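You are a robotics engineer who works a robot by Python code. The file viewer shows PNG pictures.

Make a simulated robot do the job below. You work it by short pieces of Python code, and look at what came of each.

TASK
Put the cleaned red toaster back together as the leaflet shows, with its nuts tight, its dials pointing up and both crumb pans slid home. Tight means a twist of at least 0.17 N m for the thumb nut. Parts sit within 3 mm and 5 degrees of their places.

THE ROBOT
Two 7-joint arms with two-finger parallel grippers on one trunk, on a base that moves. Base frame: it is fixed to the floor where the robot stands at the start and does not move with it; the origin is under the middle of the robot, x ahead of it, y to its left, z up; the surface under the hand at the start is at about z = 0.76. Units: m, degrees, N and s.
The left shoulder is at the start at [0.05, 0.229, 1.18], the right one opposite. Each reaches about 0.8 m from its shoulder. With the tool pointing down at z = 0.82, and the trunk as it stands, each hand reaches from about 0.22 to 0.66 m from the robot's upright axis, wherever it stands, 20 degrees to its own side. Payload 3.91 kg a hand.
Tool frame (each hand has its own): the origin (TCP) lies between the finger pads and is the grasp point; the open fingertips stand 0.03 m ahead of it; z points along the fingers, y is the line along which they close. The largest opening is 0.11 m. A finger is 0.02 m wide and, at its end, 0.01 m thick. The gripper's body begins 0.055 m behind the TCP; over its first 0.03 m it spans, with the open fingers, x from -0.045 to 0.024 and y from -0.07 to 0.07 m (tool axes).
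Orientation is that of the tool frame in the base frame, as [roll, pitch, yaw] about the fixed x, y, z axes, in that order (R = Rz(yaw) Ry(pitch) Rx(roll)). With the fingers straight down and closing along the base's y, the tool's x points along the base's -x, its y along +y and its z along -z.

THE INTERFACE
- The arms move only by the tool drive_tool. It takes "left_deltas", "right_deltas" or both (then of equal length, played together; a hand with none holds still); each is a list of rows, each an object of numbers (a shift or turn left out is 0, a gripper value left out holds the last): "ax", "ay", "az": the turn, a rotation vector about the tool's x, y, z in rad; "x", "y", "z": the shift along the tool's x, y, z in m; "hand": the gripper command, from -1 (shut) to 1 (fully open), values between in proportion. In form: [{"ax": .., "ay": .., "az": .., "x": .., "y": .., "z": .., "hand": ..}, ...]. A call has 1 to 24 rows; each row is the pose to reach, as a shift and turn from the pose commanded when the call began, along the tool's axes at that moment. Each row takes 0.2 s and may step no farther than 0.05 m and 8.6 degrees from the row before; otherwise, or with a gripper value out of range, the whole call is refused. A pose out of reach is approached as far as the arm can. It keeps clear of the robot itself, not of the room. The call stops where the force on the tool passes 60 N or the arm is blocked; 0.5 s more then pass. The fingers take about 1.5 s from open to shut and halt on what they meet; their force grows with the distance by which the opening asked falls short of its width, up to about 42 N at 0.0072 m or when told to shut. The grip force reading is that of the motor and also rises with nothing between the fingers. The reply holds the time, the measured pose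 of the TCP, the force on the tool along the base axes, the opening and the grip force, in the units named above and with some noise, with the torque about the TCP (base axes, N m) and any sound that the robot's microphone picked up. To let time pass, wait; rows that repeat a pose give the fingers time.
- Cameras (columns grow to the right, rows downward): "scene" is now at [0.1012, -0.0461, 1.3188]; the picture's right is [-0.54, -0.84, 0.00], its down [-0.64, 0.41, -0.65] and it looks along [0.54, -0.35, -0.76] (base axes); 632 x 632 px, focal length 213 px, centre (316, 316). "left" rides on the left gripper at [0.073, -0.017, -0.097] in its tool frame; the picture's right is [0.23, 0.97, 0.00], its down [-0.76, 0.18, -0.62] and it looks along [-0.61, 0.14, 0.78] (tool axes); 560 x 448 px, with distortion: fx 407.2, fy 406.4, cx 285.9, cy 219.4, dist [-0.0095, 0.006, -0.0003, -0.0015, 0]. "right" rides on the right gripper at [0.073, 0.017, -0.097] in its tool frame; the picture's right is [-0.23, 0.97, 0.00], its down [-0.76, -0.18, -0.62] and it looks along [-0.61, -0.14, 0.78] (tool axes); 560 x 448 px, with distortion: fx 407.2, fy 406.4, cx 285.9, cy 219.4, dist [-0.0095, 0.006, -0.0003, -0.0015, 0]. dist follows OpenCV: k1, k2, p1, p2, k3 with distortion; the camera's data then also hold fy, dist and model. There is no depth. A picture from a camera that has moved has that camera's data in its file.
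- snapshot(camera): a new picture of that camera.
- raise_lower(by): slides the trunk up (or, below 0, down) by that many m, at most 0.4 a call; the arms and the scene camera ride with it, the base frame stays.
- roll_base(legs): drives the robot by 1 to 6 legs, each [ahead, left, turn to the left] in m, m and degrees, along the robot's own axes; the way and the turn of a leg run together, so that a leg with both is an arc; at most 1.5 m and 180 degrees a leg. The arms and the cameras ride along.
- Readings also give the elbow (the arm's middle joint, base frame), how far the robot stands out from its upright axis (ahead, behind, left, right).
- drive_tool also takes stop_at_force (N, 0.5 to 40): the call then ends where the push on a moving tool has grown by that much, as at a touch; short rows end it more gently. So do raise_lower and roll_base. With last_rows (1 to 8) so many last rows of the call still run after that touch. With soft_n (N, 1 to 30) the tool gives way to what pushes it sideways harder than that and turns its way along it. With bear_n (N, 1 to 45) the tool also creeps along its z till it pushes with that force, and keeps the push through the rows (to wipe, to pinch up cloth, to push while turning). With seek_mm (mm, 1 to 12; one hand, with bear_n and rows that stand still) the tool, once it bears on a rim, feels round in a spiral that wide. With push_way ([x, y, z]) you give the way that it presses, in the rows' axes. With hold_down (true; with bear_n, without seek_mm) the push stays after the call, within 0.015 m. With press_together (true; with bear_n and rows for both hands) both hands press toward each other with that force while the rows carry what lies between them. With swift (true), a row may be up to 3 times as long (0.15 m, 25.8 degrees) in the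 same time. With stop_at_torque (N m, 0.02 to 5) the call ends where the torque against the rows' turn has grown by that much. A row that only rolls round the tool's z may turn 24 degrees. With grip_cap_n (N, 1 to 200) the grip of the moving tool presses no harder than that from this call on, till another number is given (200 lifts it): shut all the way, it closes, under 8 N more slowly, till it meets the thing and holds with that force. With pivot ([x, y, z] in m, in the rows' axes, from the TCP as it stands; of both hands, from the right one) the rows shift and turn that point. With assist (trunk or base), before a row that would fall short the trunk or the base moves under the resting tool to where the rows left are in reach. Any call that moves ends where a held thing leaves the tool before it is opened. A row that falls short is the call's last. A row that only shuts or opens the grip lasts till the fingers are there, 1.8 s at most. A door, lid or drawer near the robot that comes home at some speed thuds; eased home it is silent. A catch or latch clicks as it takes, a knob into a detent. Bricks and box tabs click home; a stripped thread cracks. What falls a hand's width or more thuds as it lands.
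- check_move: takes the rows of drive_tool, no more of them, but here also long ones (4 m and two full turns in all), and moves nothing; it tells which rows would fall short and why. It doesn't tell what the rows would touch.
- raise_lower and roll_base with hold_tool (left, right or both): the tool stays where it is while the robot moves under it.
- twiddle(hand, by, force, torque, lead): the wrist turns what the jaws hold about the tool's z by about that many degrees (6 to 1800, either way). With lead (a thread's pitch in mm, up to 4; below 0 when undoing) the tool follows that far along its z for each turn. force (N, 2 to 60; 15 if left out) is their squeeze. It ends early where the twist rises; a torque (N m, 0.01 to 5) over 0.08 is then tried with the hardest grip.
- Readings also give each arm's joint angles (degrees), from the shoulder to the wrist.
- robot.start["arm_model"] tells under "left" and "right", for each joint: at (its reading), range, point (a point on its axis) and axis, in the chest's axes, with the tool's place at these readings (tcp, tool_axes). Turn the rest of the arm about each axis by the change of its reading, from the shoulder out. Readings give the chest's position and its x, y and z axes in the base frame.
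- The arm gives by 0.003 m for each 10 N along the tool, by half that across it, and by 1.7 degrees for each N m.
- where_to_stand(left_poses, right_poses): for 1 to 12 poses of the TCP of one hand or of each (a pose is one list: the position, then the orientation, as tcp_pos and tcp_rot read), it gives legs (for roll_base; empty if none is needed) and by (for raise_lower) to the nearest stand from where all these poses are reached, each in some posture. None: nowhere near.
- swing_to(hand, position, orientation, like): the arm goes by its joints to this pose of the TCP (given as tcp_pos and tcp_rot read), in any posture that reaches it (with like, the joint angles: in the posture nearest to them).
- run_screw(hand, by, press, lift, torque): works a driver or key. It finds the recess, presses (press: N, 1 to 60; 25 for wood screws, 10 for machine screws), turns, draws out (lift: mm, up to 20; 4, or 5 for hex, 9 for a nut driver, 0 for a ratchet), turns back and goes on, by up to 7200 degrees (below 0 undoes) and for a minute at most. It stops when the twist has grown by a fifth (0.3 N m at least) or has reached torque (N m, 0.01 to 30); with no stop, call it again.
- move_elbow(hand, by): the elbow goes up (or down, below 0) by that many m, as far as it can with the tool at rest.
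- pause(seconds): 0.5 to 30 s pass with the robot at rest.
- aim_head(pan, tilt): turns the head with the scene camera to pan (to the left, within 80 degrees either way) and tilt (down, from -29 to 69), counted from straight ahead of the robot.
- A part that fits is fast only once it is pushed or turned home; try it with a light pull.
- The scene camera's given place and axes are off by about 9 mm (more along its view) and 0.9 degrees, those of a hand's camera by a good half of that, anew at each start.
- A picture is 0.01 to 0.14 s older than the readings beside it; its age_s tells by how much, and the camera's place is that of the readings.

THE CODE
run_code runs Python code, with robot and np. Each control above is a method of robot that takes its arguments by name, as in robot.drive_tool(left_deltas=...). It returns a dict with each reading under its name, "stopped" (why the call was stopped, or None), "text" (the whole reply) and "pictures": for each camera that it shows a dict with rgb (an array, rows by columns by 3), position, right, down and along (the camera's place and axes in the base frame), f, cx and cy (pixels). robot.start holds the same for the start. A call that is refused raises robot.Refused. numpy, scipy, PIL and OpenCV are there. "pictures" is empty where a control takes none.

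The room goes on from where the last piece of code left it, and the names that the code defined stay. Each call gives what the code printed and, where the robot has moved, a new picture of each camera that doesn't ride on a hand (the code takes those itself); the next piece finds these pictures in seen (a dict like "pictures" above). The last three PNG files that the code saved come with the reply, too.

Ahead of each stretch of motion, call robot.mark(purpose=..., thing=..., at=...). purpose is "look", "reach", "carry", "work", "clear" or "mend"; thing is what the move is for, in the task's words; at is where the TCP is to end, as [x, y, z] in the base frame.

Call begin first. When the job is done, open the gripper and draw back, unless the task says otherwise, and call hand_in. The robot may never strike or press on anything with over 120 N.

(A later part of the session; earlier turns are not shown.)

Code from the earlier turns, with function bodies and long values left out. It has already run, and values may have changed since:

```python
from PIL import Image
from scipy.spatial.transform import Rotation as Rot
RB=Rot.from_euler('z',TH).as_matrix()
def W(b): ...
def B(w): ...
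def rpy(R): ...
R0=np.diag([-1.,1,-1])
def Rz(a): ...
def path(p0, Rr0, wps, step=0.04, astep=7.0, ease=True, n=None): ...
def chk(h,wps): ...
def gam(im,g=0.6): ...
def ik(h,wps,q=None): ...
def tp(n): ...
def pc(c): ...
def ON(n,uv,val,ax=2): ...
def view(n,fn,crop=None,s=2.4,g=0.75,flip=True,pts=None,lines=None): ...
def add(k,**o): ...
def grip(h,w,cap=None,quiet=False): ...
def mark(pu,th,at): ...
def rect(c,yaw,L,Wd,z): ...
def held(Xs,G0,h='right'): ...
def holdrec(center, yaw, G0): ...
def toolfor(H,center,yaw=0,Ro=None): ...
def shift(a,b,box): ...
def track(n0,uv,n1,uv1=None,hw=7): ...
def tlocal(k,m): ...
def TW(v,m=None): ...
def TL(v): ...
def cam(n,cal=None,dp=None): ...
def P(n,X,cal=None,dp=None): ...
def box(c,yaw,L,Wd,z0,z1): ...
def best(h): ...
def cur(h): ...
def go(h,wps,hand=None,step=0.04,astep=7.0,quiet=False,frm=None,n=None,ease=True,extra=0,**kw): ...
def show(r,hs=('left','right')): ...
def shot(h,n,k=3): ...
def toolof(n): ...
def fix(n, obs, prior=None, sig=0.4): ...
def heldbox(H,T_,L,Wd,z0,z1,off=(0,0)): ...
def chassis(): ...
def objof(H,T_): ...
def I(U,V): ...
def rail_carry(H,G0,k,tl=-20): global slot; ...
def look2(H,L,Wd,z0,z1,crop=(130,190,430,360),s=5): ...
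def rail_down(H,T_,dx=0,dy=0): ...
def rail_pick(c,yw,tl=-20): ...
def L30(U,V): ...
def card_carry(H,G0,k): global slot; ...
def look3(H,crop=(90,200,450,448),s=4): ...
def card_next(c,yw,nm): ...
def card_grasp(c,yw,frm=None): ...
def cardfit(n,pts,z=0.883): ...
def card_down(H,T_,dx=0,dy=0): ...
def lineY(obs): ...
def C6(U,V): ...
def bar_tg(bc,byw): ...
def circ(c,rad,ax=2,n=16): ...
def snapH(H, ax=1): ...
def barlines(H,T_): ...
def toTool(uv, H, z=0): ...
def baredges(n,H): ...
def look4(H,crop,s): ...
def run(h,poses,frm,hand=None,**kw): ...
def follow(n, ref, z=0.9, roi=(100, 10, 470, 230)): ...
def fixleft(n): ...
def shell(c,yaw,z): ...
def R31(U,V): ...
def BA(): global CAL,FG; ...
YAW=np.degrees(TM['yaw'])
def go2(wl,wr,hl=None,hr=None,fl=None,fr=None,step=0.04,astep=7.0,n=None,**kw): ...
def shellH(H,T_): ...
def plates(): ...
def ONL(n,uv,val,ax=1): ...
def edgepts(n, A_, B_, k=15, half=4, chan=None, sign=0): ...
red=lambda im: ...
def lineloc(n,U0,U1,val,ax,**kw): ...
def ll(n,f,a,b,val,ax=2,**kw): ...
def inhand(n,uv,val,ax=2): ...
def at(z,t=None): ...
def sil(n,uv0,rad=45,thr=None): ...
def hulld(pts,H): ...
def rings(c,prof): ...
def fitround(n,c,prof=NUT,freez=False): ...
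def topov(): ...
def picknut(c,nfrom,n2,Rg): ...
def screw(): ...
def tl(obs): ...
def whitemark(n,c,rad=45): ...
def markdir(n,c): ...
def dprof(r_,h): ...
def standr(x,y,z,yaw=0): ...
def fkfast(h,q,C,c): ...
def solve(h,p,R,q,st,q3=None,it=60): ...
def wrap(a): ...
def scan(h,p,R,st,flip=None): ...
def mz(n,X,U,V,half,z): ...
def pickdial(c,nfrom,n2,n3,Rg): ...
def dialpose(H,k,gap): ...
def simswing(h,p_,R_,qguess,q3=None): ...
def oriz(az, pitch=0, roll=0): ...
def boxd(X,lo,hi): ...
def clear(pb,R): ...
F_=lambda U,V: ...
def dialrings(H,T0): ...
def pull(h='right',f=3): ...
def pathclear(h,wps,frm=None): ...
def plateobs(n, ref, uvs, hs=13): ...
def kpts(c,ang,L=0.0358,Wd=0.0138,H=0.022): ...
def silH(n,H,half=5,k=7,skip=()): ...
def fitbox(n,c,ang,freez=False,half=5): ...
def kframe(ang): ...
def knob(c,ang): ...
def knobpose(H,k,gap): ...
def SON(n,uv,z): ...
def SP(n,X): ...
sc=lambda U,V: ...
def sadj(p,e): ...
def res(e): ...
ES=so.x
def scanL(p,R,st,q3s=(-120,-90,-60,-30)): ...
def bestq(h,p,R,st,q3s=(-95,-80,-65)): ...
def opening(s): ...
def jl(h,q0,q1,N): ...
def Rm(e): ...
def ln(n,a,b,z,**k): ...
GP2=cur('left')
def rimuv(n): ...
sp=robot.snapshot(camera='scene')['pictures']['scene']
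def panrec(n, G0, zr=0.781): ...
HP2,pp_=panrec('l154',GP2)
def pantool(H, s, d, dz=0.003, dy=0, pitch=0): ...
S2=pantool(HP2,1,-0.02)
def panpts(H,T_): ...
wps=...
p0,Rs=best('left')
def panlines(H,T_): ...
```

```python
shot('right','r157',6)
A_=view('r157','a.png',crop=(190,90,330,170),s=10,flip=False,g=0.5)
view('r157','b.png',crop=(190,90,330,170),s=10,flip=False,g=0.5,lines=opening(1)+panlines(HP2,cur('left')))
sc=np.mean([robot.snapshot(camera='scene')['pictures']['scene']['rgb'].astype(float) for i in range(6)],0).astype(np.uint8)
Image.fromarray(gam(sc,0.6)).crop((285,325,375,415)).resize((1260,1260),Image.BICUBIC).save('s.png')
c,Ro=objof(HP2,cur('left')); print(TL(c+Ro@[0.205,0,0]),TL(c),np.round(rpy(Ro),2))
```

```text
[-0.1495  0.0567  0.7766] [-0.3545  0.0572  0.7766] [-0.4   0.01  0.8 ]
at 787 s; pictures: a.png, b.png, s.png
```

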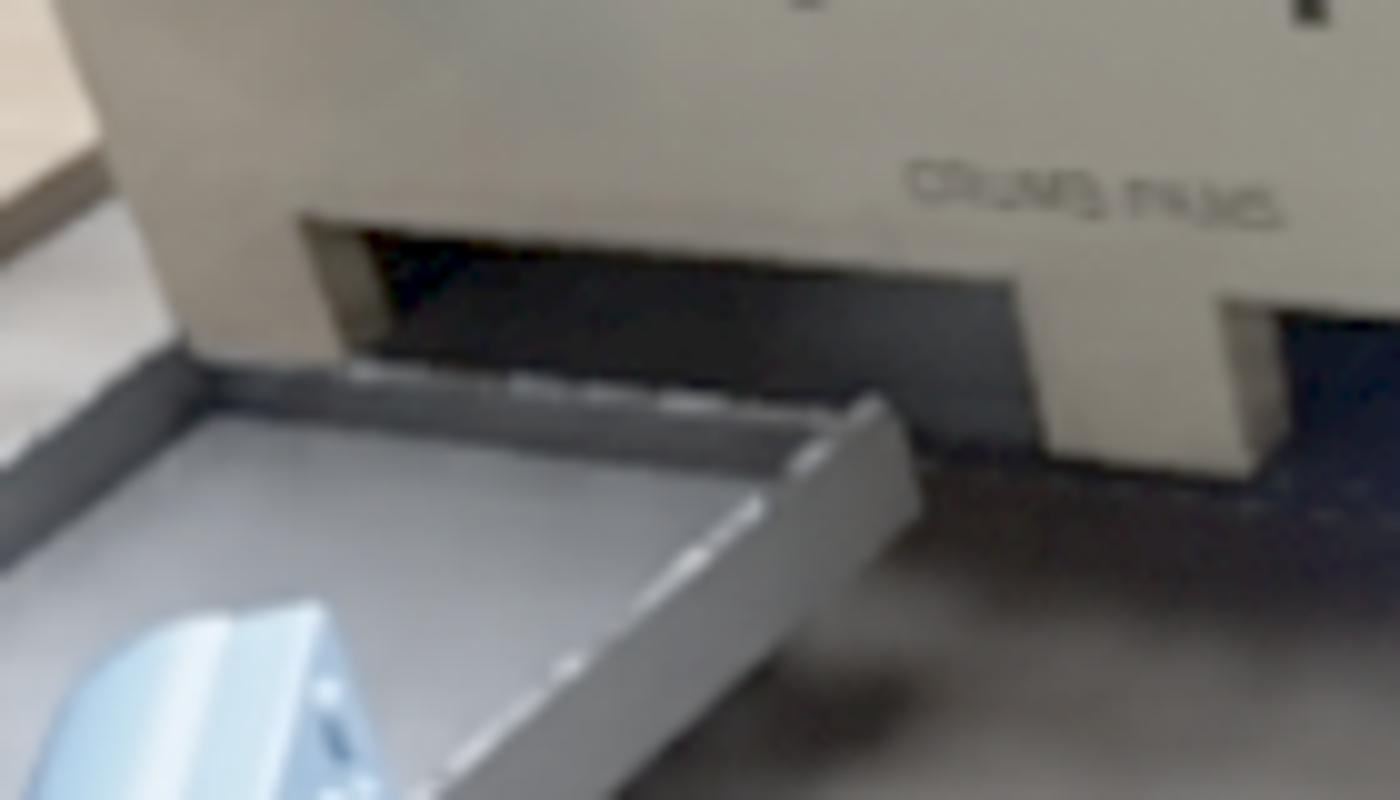

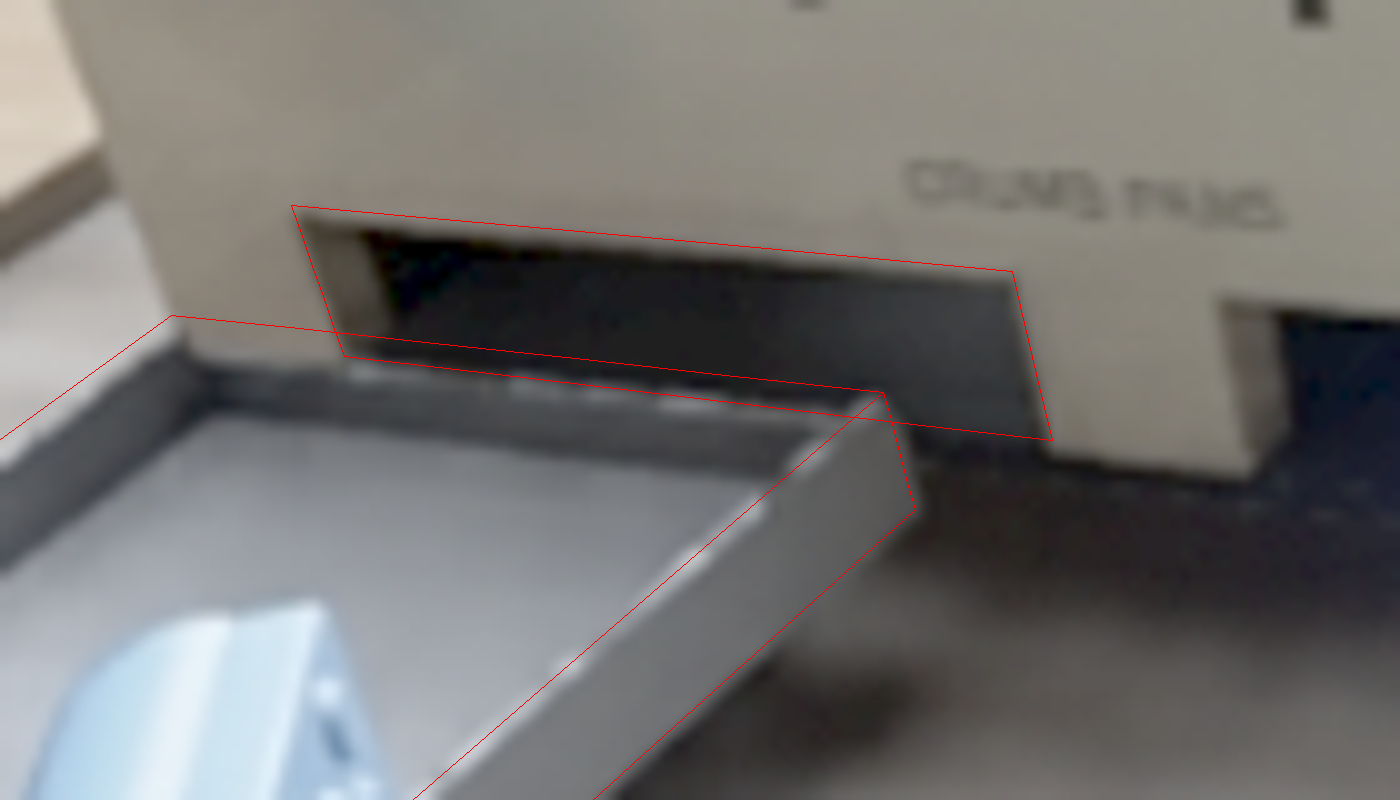

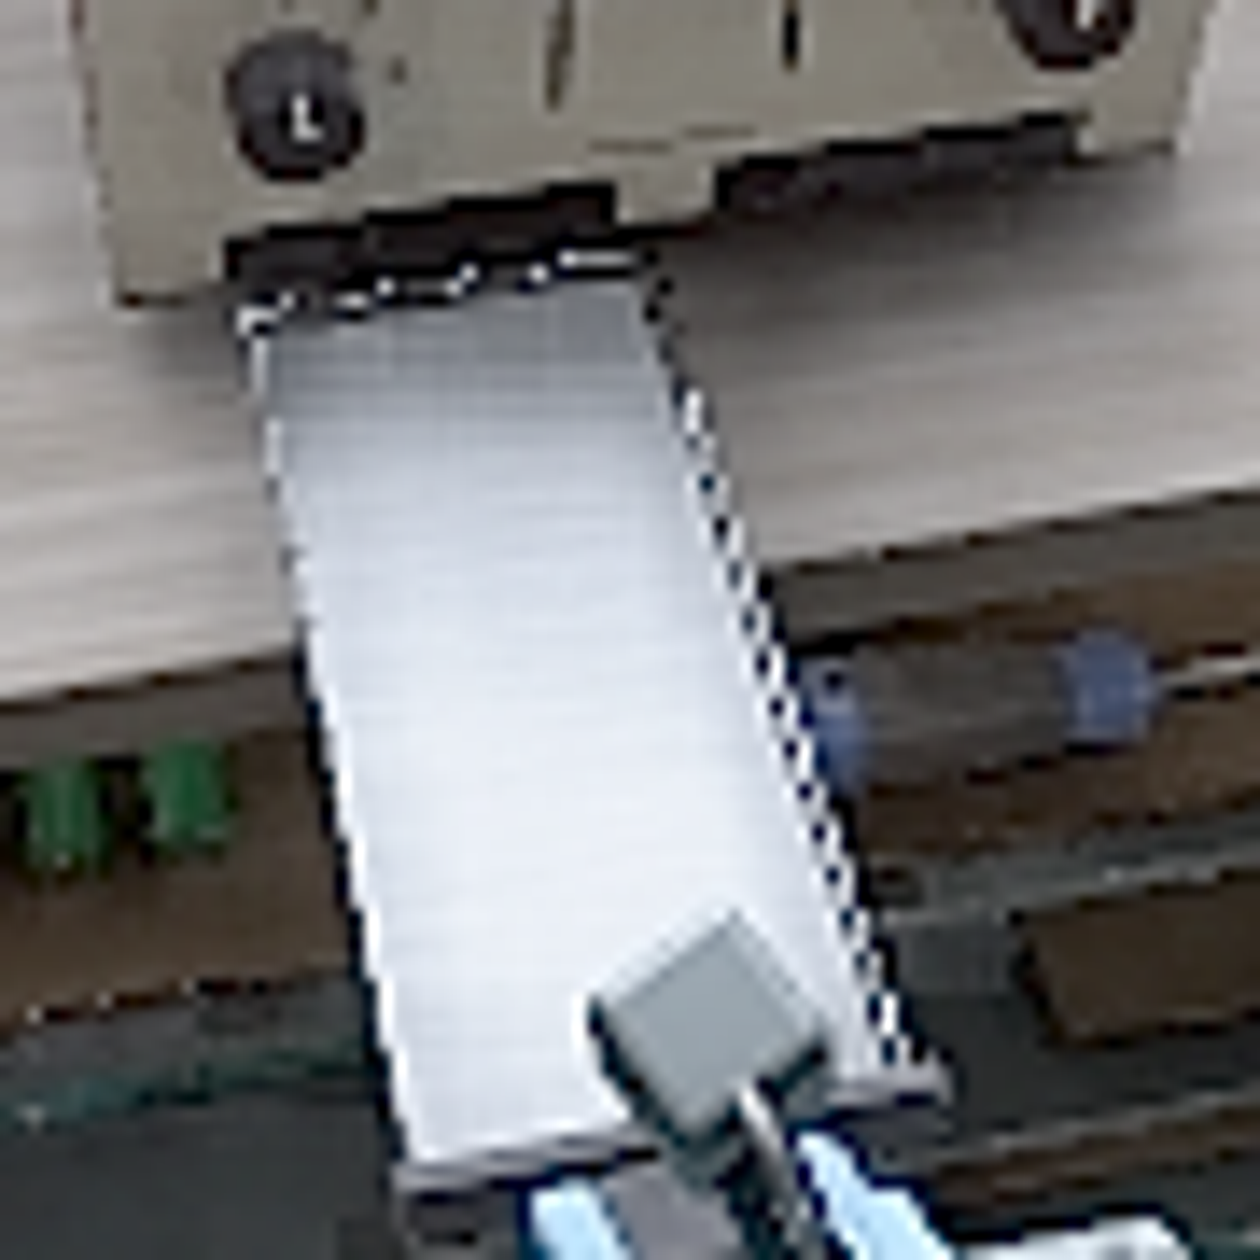

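```python
n='r157'
for nm,uv in [('TL',A_(303,217)),('TR',A_(1015,283)),('BR',A_(1047,452)),('post R top',A_(1220,298)),('post R bot',A_(1250,477))]: print(nm,np.round(ONL(n,uv,-0.128,0),4))
for nm,uv in [('R top',A_(884,393)),('R bot',A_(918,512)),('L top',A_(178,335))]: print(nm,np.round(ONL(n,uv,-0.1495,0),4),np.round(ONL(n,uv,-0.1475,0),4))
spic=robot.snapshot(camera='scene')['pictures']['scene']; print({k:v for k,v in spic.items() if k!='rgb'}); print(ES)
```

```text
TL [-0.128   0.1033  0.7882]
TR [-0.128   0.011   0.7883]
BR [-0.128   0.012   0.7705]
post R top [-0.128  -0.0117  0.7887]
post R bot [-0.128  -0.011   0.7705]
R top [-0.1495  0.0109  0.7887] [-0.1475  0.0127  0.7874]
R bot [-0.1495  0.0106  0.7766] [-0.1475  0.0124  0.7752]
L top [-0.1495  0.1029  0.786 ] [-0.1475  0.1055  0.7847]
{'position': array([ 0.0455, -0.0021,  1.3103]), 'right': array([-0.5398, -0.8418,  0.    ]), 'down': array([-0.5643,  0.3618, -0.7421]), 'along': array([ 0.6247, -0.4005, -0.6703]), 'f': 213.2, 'cx': 316.0, 'cy': 316.0, 'age_s': 0.034}
[ 0.0002  0.0065 -0.0135 -0.0103  0.0001 -0.0036]
at 787 s; pictures: none, as the robot has not moved
```

```python
def pantool(H,s,d,dz=0.002,dy=0,pitch=0,roll=0,yaw=0):
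    # d = how far the far end is inside the plate's face; turns are about the far end
    Ro=Rz(YAW+yaw)@Rot.from_euler('xy',[roll,pitch],degrees=True).as_matrix()
    e=TW([-0.128+d,s*0.0578+dy,0.7718+dz]); return toolfor(H,e-Ro@[0.205,0,0],Ro=Ro)
def panrep(H):
    c,Ro=objof(H,cur('left')); print('far',np.round(TL(c+Ro@[0.205,0,0]),4),'lip',np.round(TL(c),4),np.round(rpy(Ro)-[0,0,YAW],2))
kw=dict(dz=0.002,dy=0.0003,roll=0.5)
mark('carry','crumb pan',pantool(HP2,1,0.2,**kw)[0])
ps=[pantool(HP2,1,d,**kw) for d in (-0.016,-0.011,-0.007,-0.004,-0.002,0,0.002,0.004,0.007,0.011,0.016)]
r=run('left',ps,cur('left'),stop_at_force=3); panrep(HP2)
shot('right','r158',4)
A_=view('r158','a.png',crop=(190,90,330,170),s=10,flip=False,g=0.5)
```

```text
left B [ 0.2617 -0.0665  0.8048] rot [ -1.68  44.84 179.46] F [ 0.5 -0.2 -0.6] M [-0.    0.14  0.  ] w 0.0329 gf 41.9 q [28, -3, -83, 99, -18, -101, -100]
far [-0.1119  0.059   0.7742] lip [-0.3169  0.0594  0.7741] [ 0.86 -0.02 -0.11]
at 789 s; pictures: scene, a.png
```

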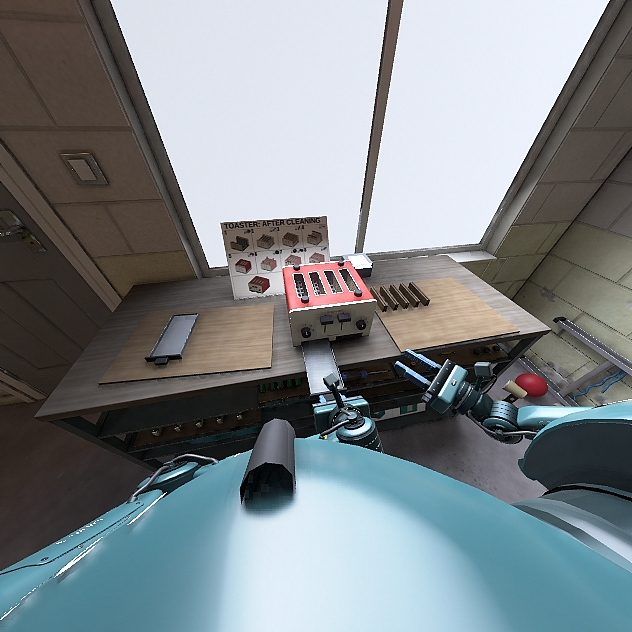

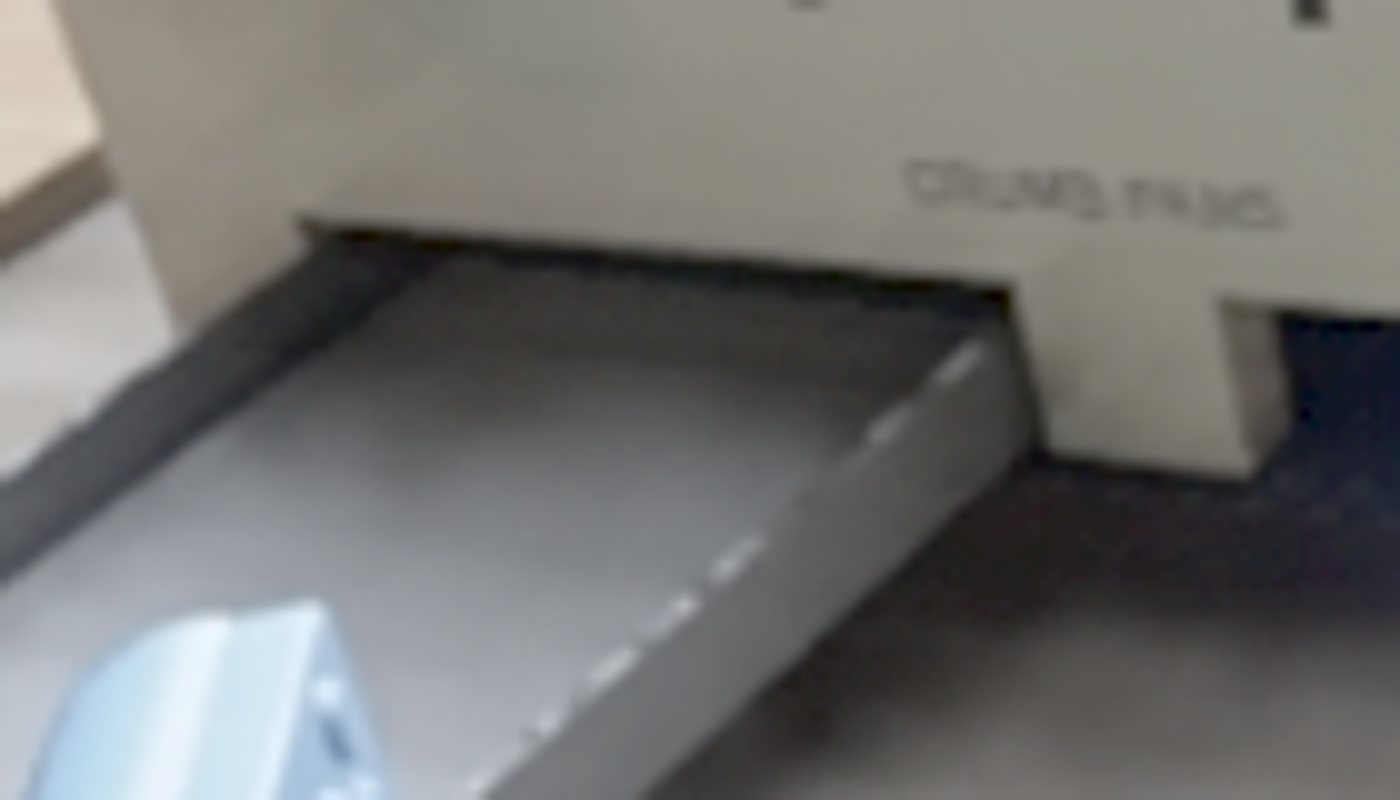

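```python
kw=dict(dz=0.002,dy=0.0007,roll=0.5)
mark('work','crumb pan',pantool(HP2,1,0.2,**kw)[0])
ps=[pantool(HP2,1,d,**kw) for d in np.linspace(0.016,0.192,23)[1:]]
r=run('left',ps,cur('left'),stop_at_force=5); panrep(HP2)
shot('right','r159',3); shot('left','l159')
view('r159','a.png',flip=False,g=0.6); view('l159','b.png',flip=False,g=0.6);
```

```text
left B [ 0.4384 -0.0633  0.8049] rot [  -0.7   45.1 -179.7] F [-1.  -0.5 -0.8] M [-0.03  0.07 -0.14] w 0.0329 gf 41.6 q [42, -6, -71, 73, -5, -79, -108]
far [0.065  0.0596 0.7753] lip [-0.14    0.0595  0.7744] [ 0.17 -0.27  0.04]
at 797 s; pictures: scene, a.png, b.png
```

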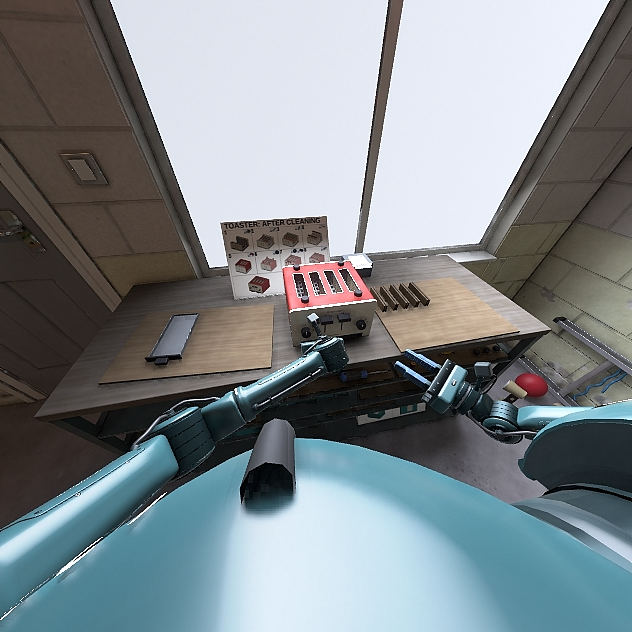

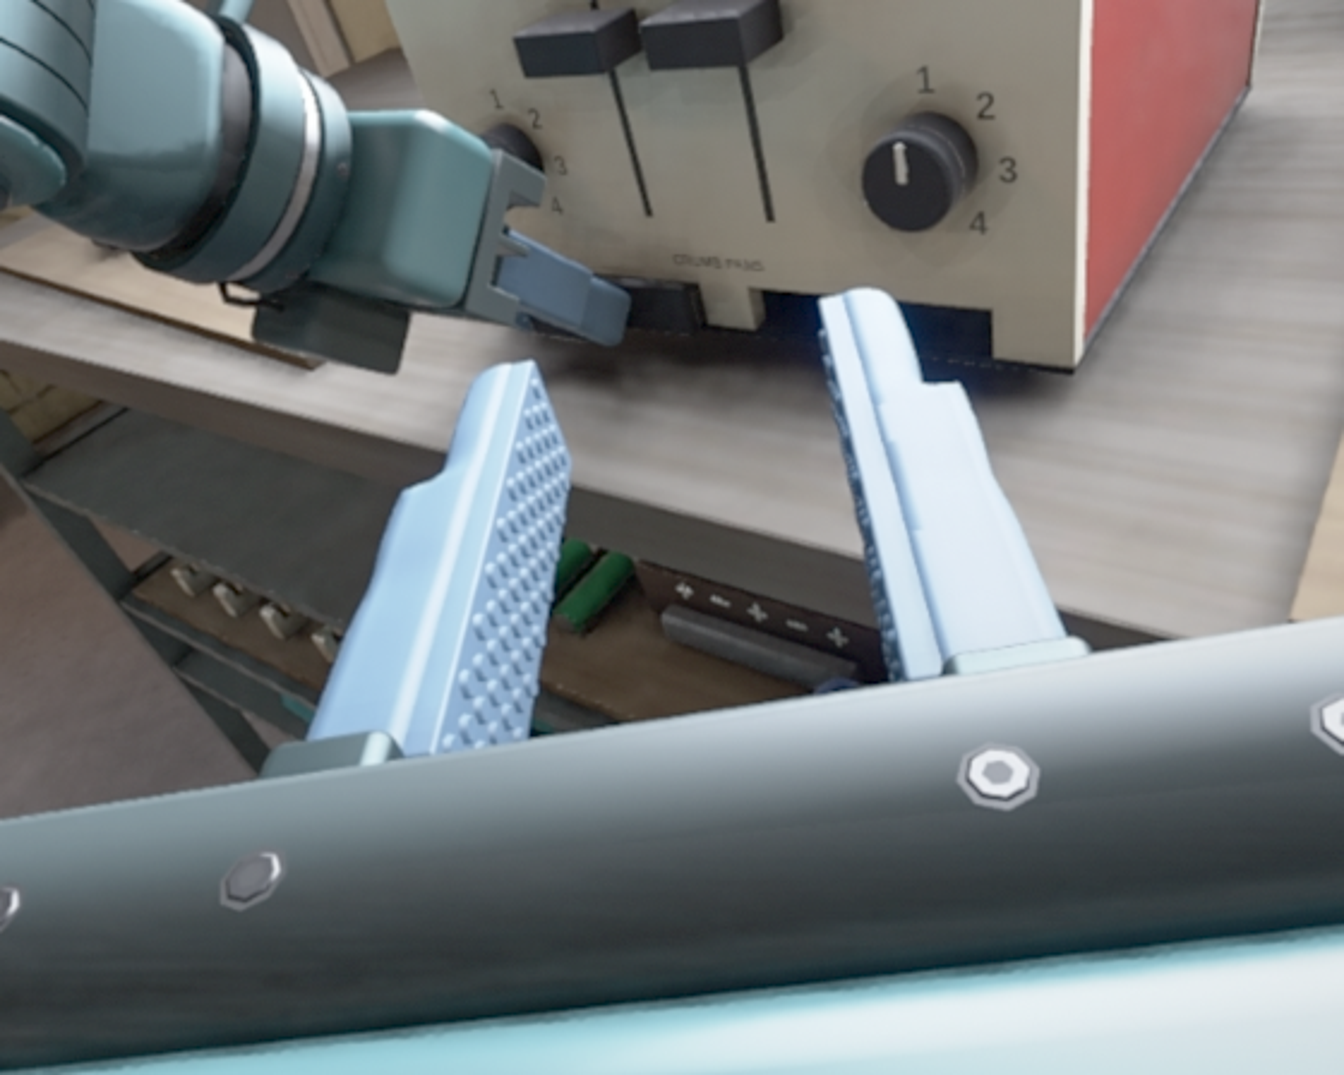

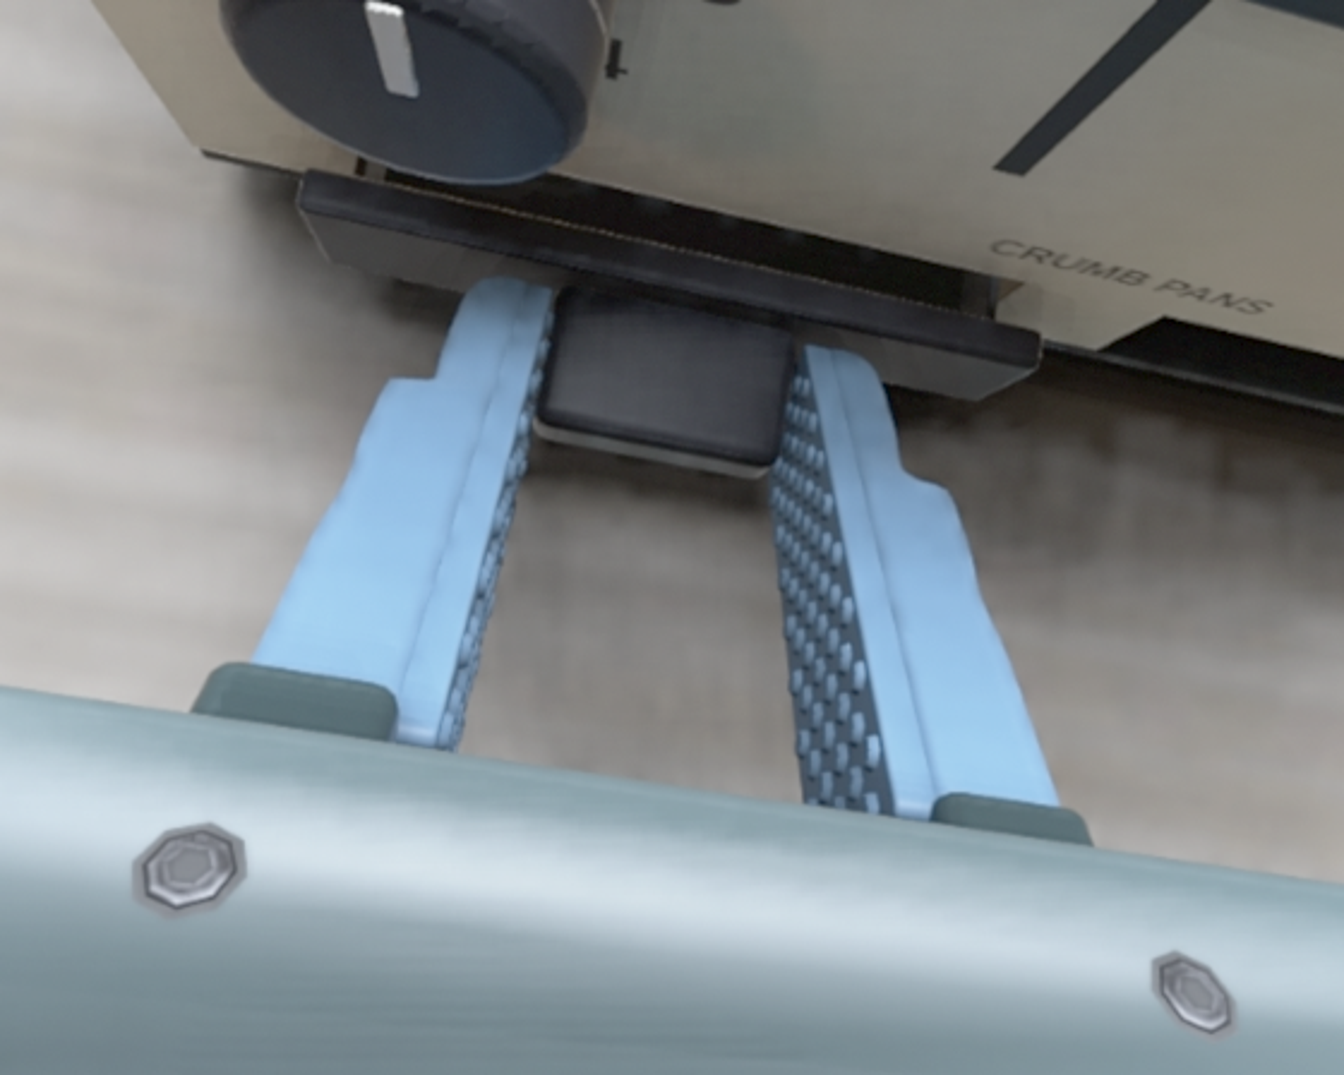

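```python
ps=[pantool(HP2,1,d,dz=max(0.0005,0.002-0.0004*(i+1)),dy=0.0007,roll=0.2,yaw=-0.1) for i,d in enumerate(np.arange(0.194,0.2061,0.001))]
r=run('left',ps,cur('left'),stop_at_force=5); panrep(HP2)
shot('right','r160',3); shot('left','l160')
view('r160','a.png',crop=(190,90,330,170),s=10,flip=False,g=0.5); view('l160','b.png',flip=False,g=0.6);
```

```text
STOPPED: stopped in row 11 (left hand): the force on the tool changed by as much as was asked; the commanded pose now lies on the row's line, as far along as the tool got
left B [ 0.4456 -0.0638  0.8026] rot [  -0.69   44.8  -179.45] F [-0.6 -0.6  0.8] M [-0.13 -0.14 -0.16] w 0.0329 gf 42.0 q [43, -7, -70, 71, -5, -77, -108]
  > stopped in row 11 (left hand): the force on the tool changed by as much as was asked; the commanded pose now lies on the row's line, as far along as the tool got
far [0.072  0.06   0.7718] lip [-0.133   0.059   0.7719] [0.16 0.03 0.28]
at 799 s; pictures: scene, a.png, b.png
```

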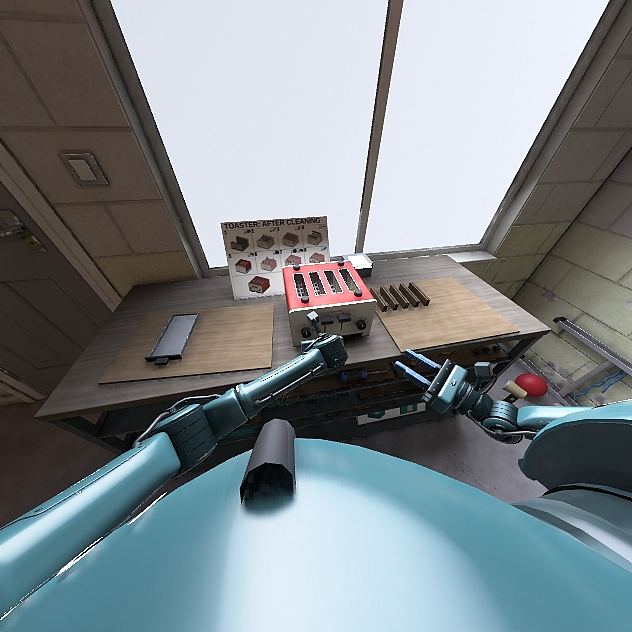

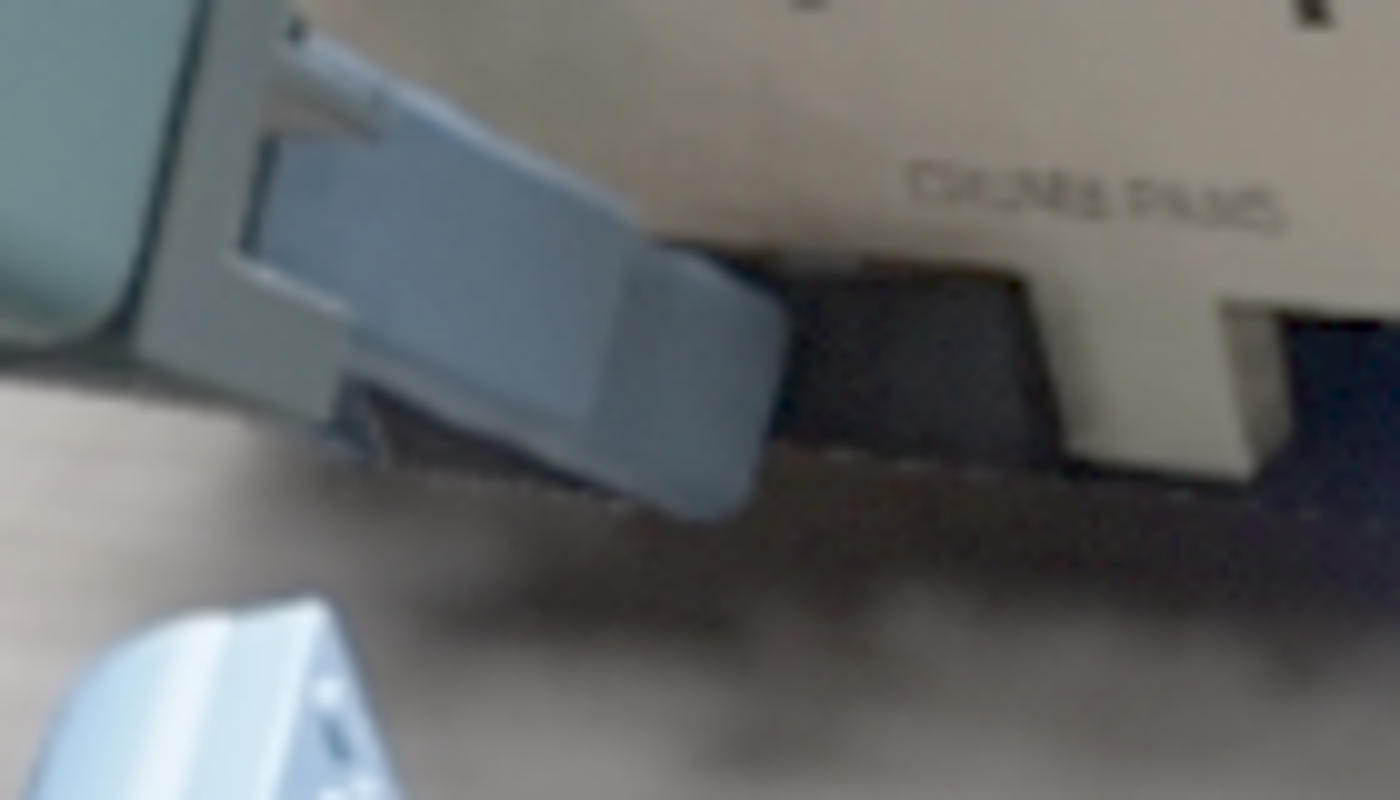

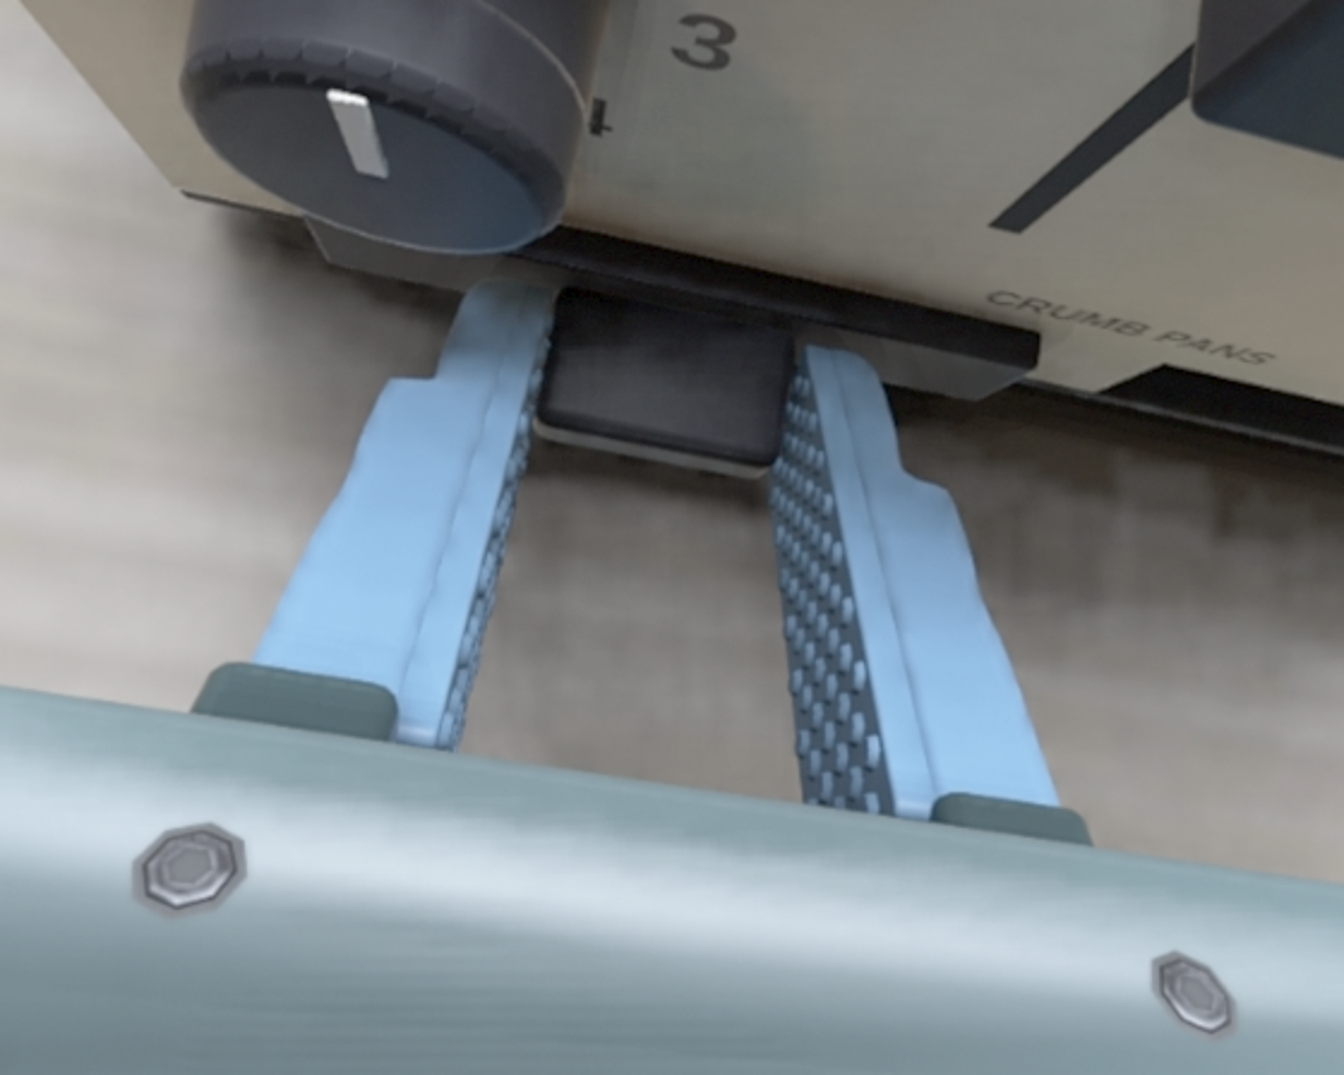

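```python
p_,R_=cur('left')
mark('clear','crumb pan',p_+[-0.04,0.005,0.03])
r=grip('left',0.044,quiet=True)
r=go('left',[(p_+[-0.02,0,0.012],R_),(p_+[-0.042,0.012,0.032],R_)],n=4)
shot('right','r161',3); shot('left','l161')
view('r161','a.png',crop=(190,90,330,170),s=10,flip=False,g=0.5); view('l161','b.png',flip=False,g=0.6)
print('pan1 handle',ON('l155',np.array([1072,510])/2.4,0.7822),ON('l155',np.array([1232,540])/2.4,0.7822))
RG1=oriz(-3.9,45); pg1=np.array([0.4684,0.4043,0.7998])
wps=[((0.39,0.06,0.85),oriz(0,45)),((0.40,0.25,0.855),oriz(-2,45)),((0.435,0.385,0.84),RG1),(pg1+[-0.012,0.001,0.022],RG1),(pg1+[-0.004,0,0.010],RG1)]
chk('left',wps); print(pathclear('left',wps),ik('left',wps))
```

```text
left B [ 0.4046 -0.0506  0.8353] rot [  -0.69   44.8  -179.45] F [-1.4  0.7 -0.9] M [ 0.03  0.02 -0.03] w 0.0438 gf 0.1 q [41, -2, -71, 86, -5, -88, -108]
pan1 handle [0.4802 0.4198 0.7822] [0.4782 0.3853 0.7822]
every row is in reach
[0.036 0.    0.346] [  33.   63.  -56.   94.   36.  -35. -137.]
at 801 s; pictures: scene, a.png, b.png
```

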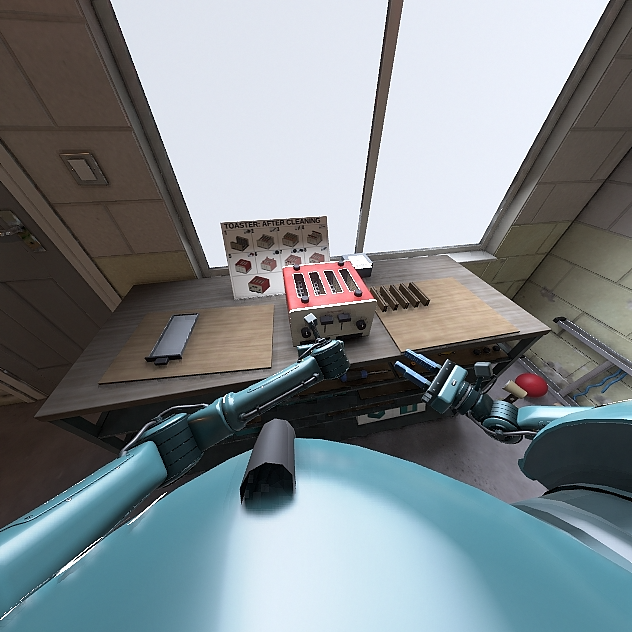

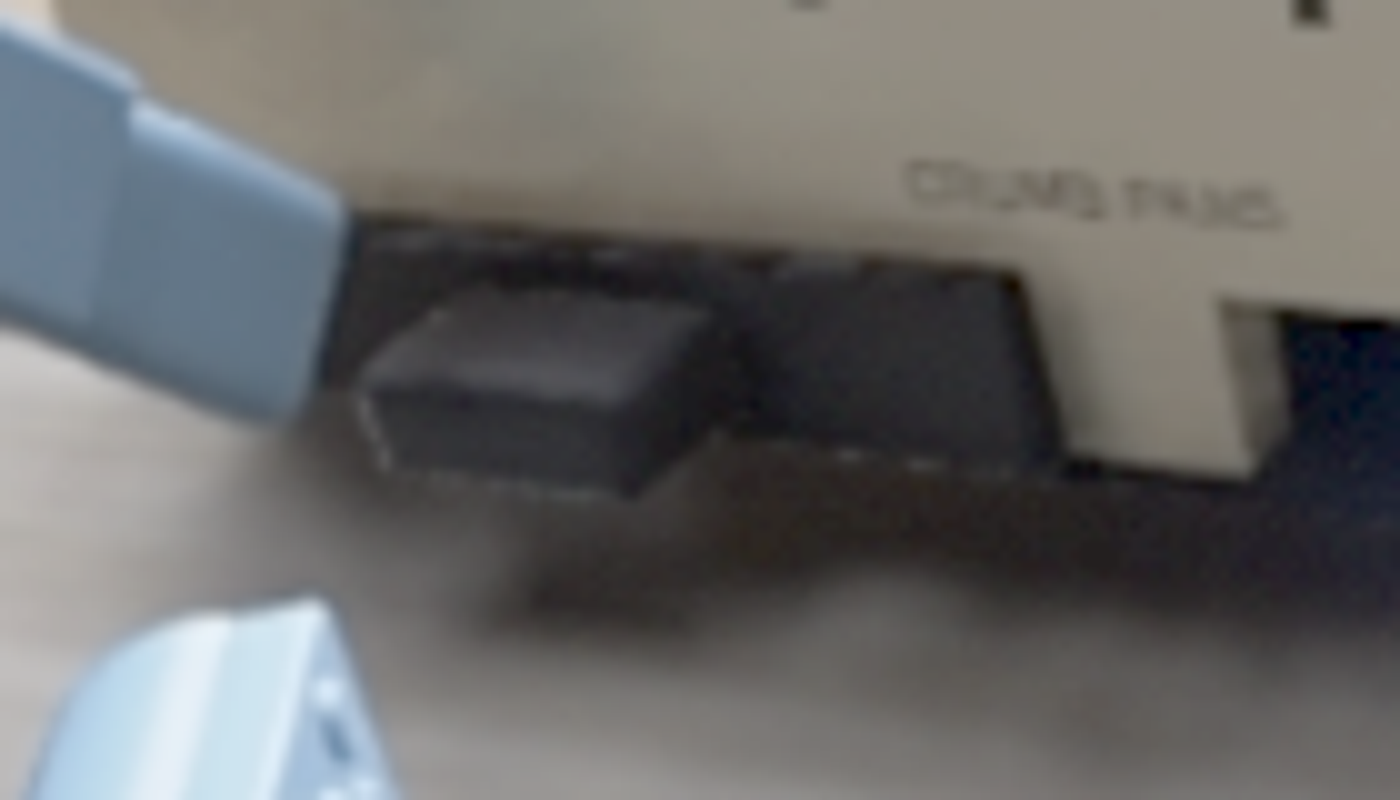

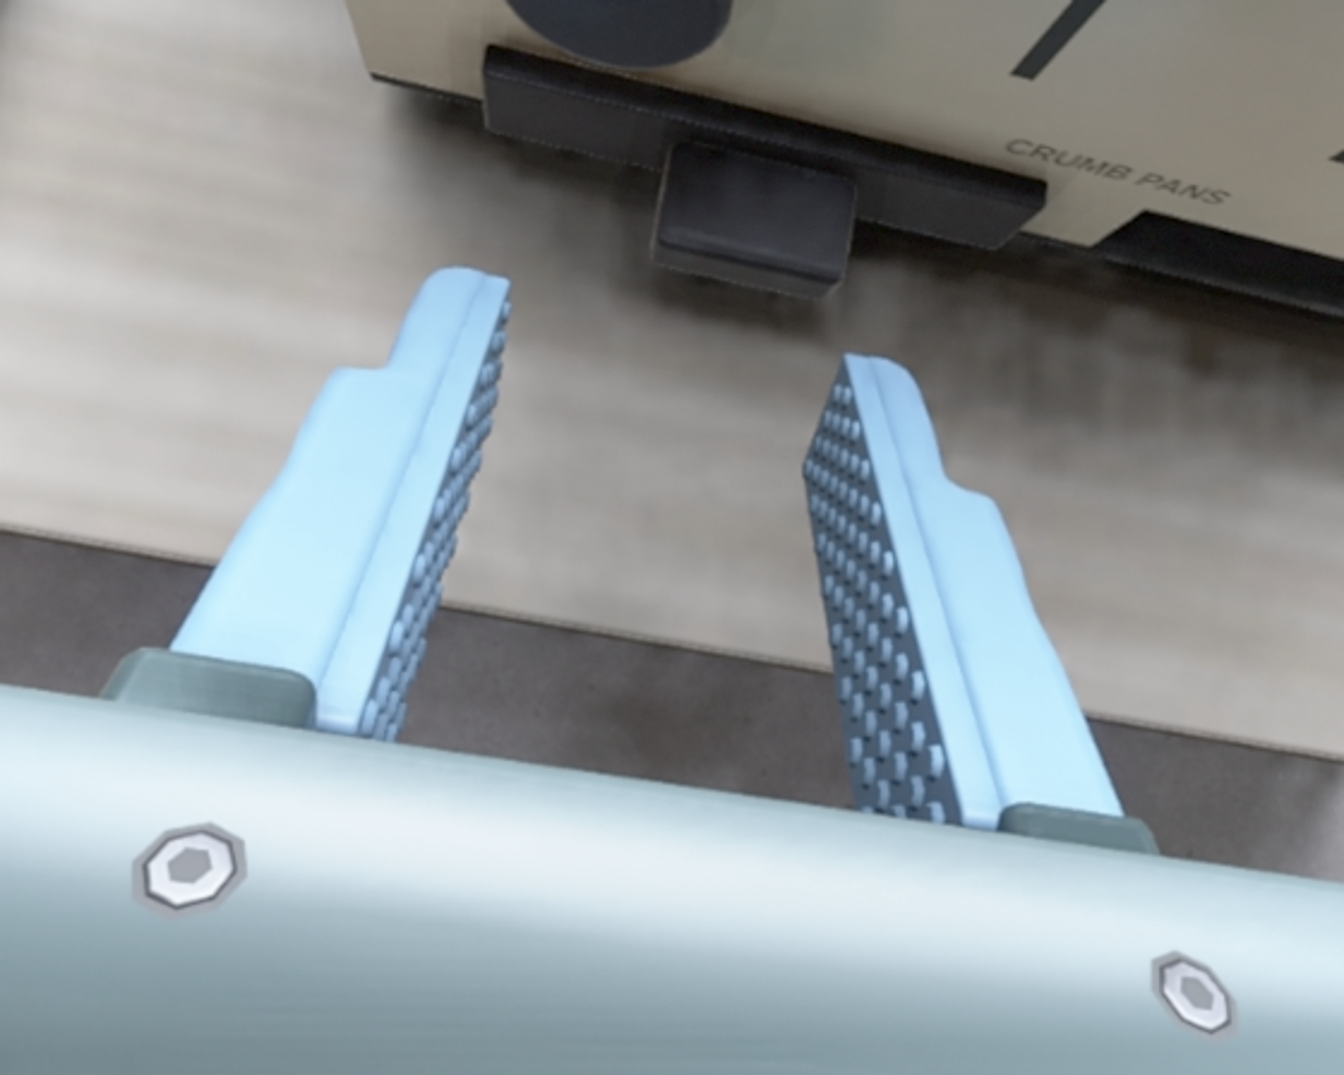

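```python
mark('reach','crumb pan',pg1)
r=go('left',wps[:4],n=17)
shot('left','l162'); A_=view('l162','a.png',flip=False,g=0.6,lines=[rect((0.4884,0.4024),-3.9,0.02,0.032,0.7825),rect((0.5009,0.4015),-3.9,0.005,0.1,0.787)])
```

```text
left B [0.4574 0.402  0.8237] rot [ -0.2   44.93 175.78] F [0.7 0.1 0.4] M [0.01 0.   0.03] w 0.0438 gf 0.2 q [34, 66, -56, 98, 36, -36, -137]
at 805 s; pictures: scene, a.png
```

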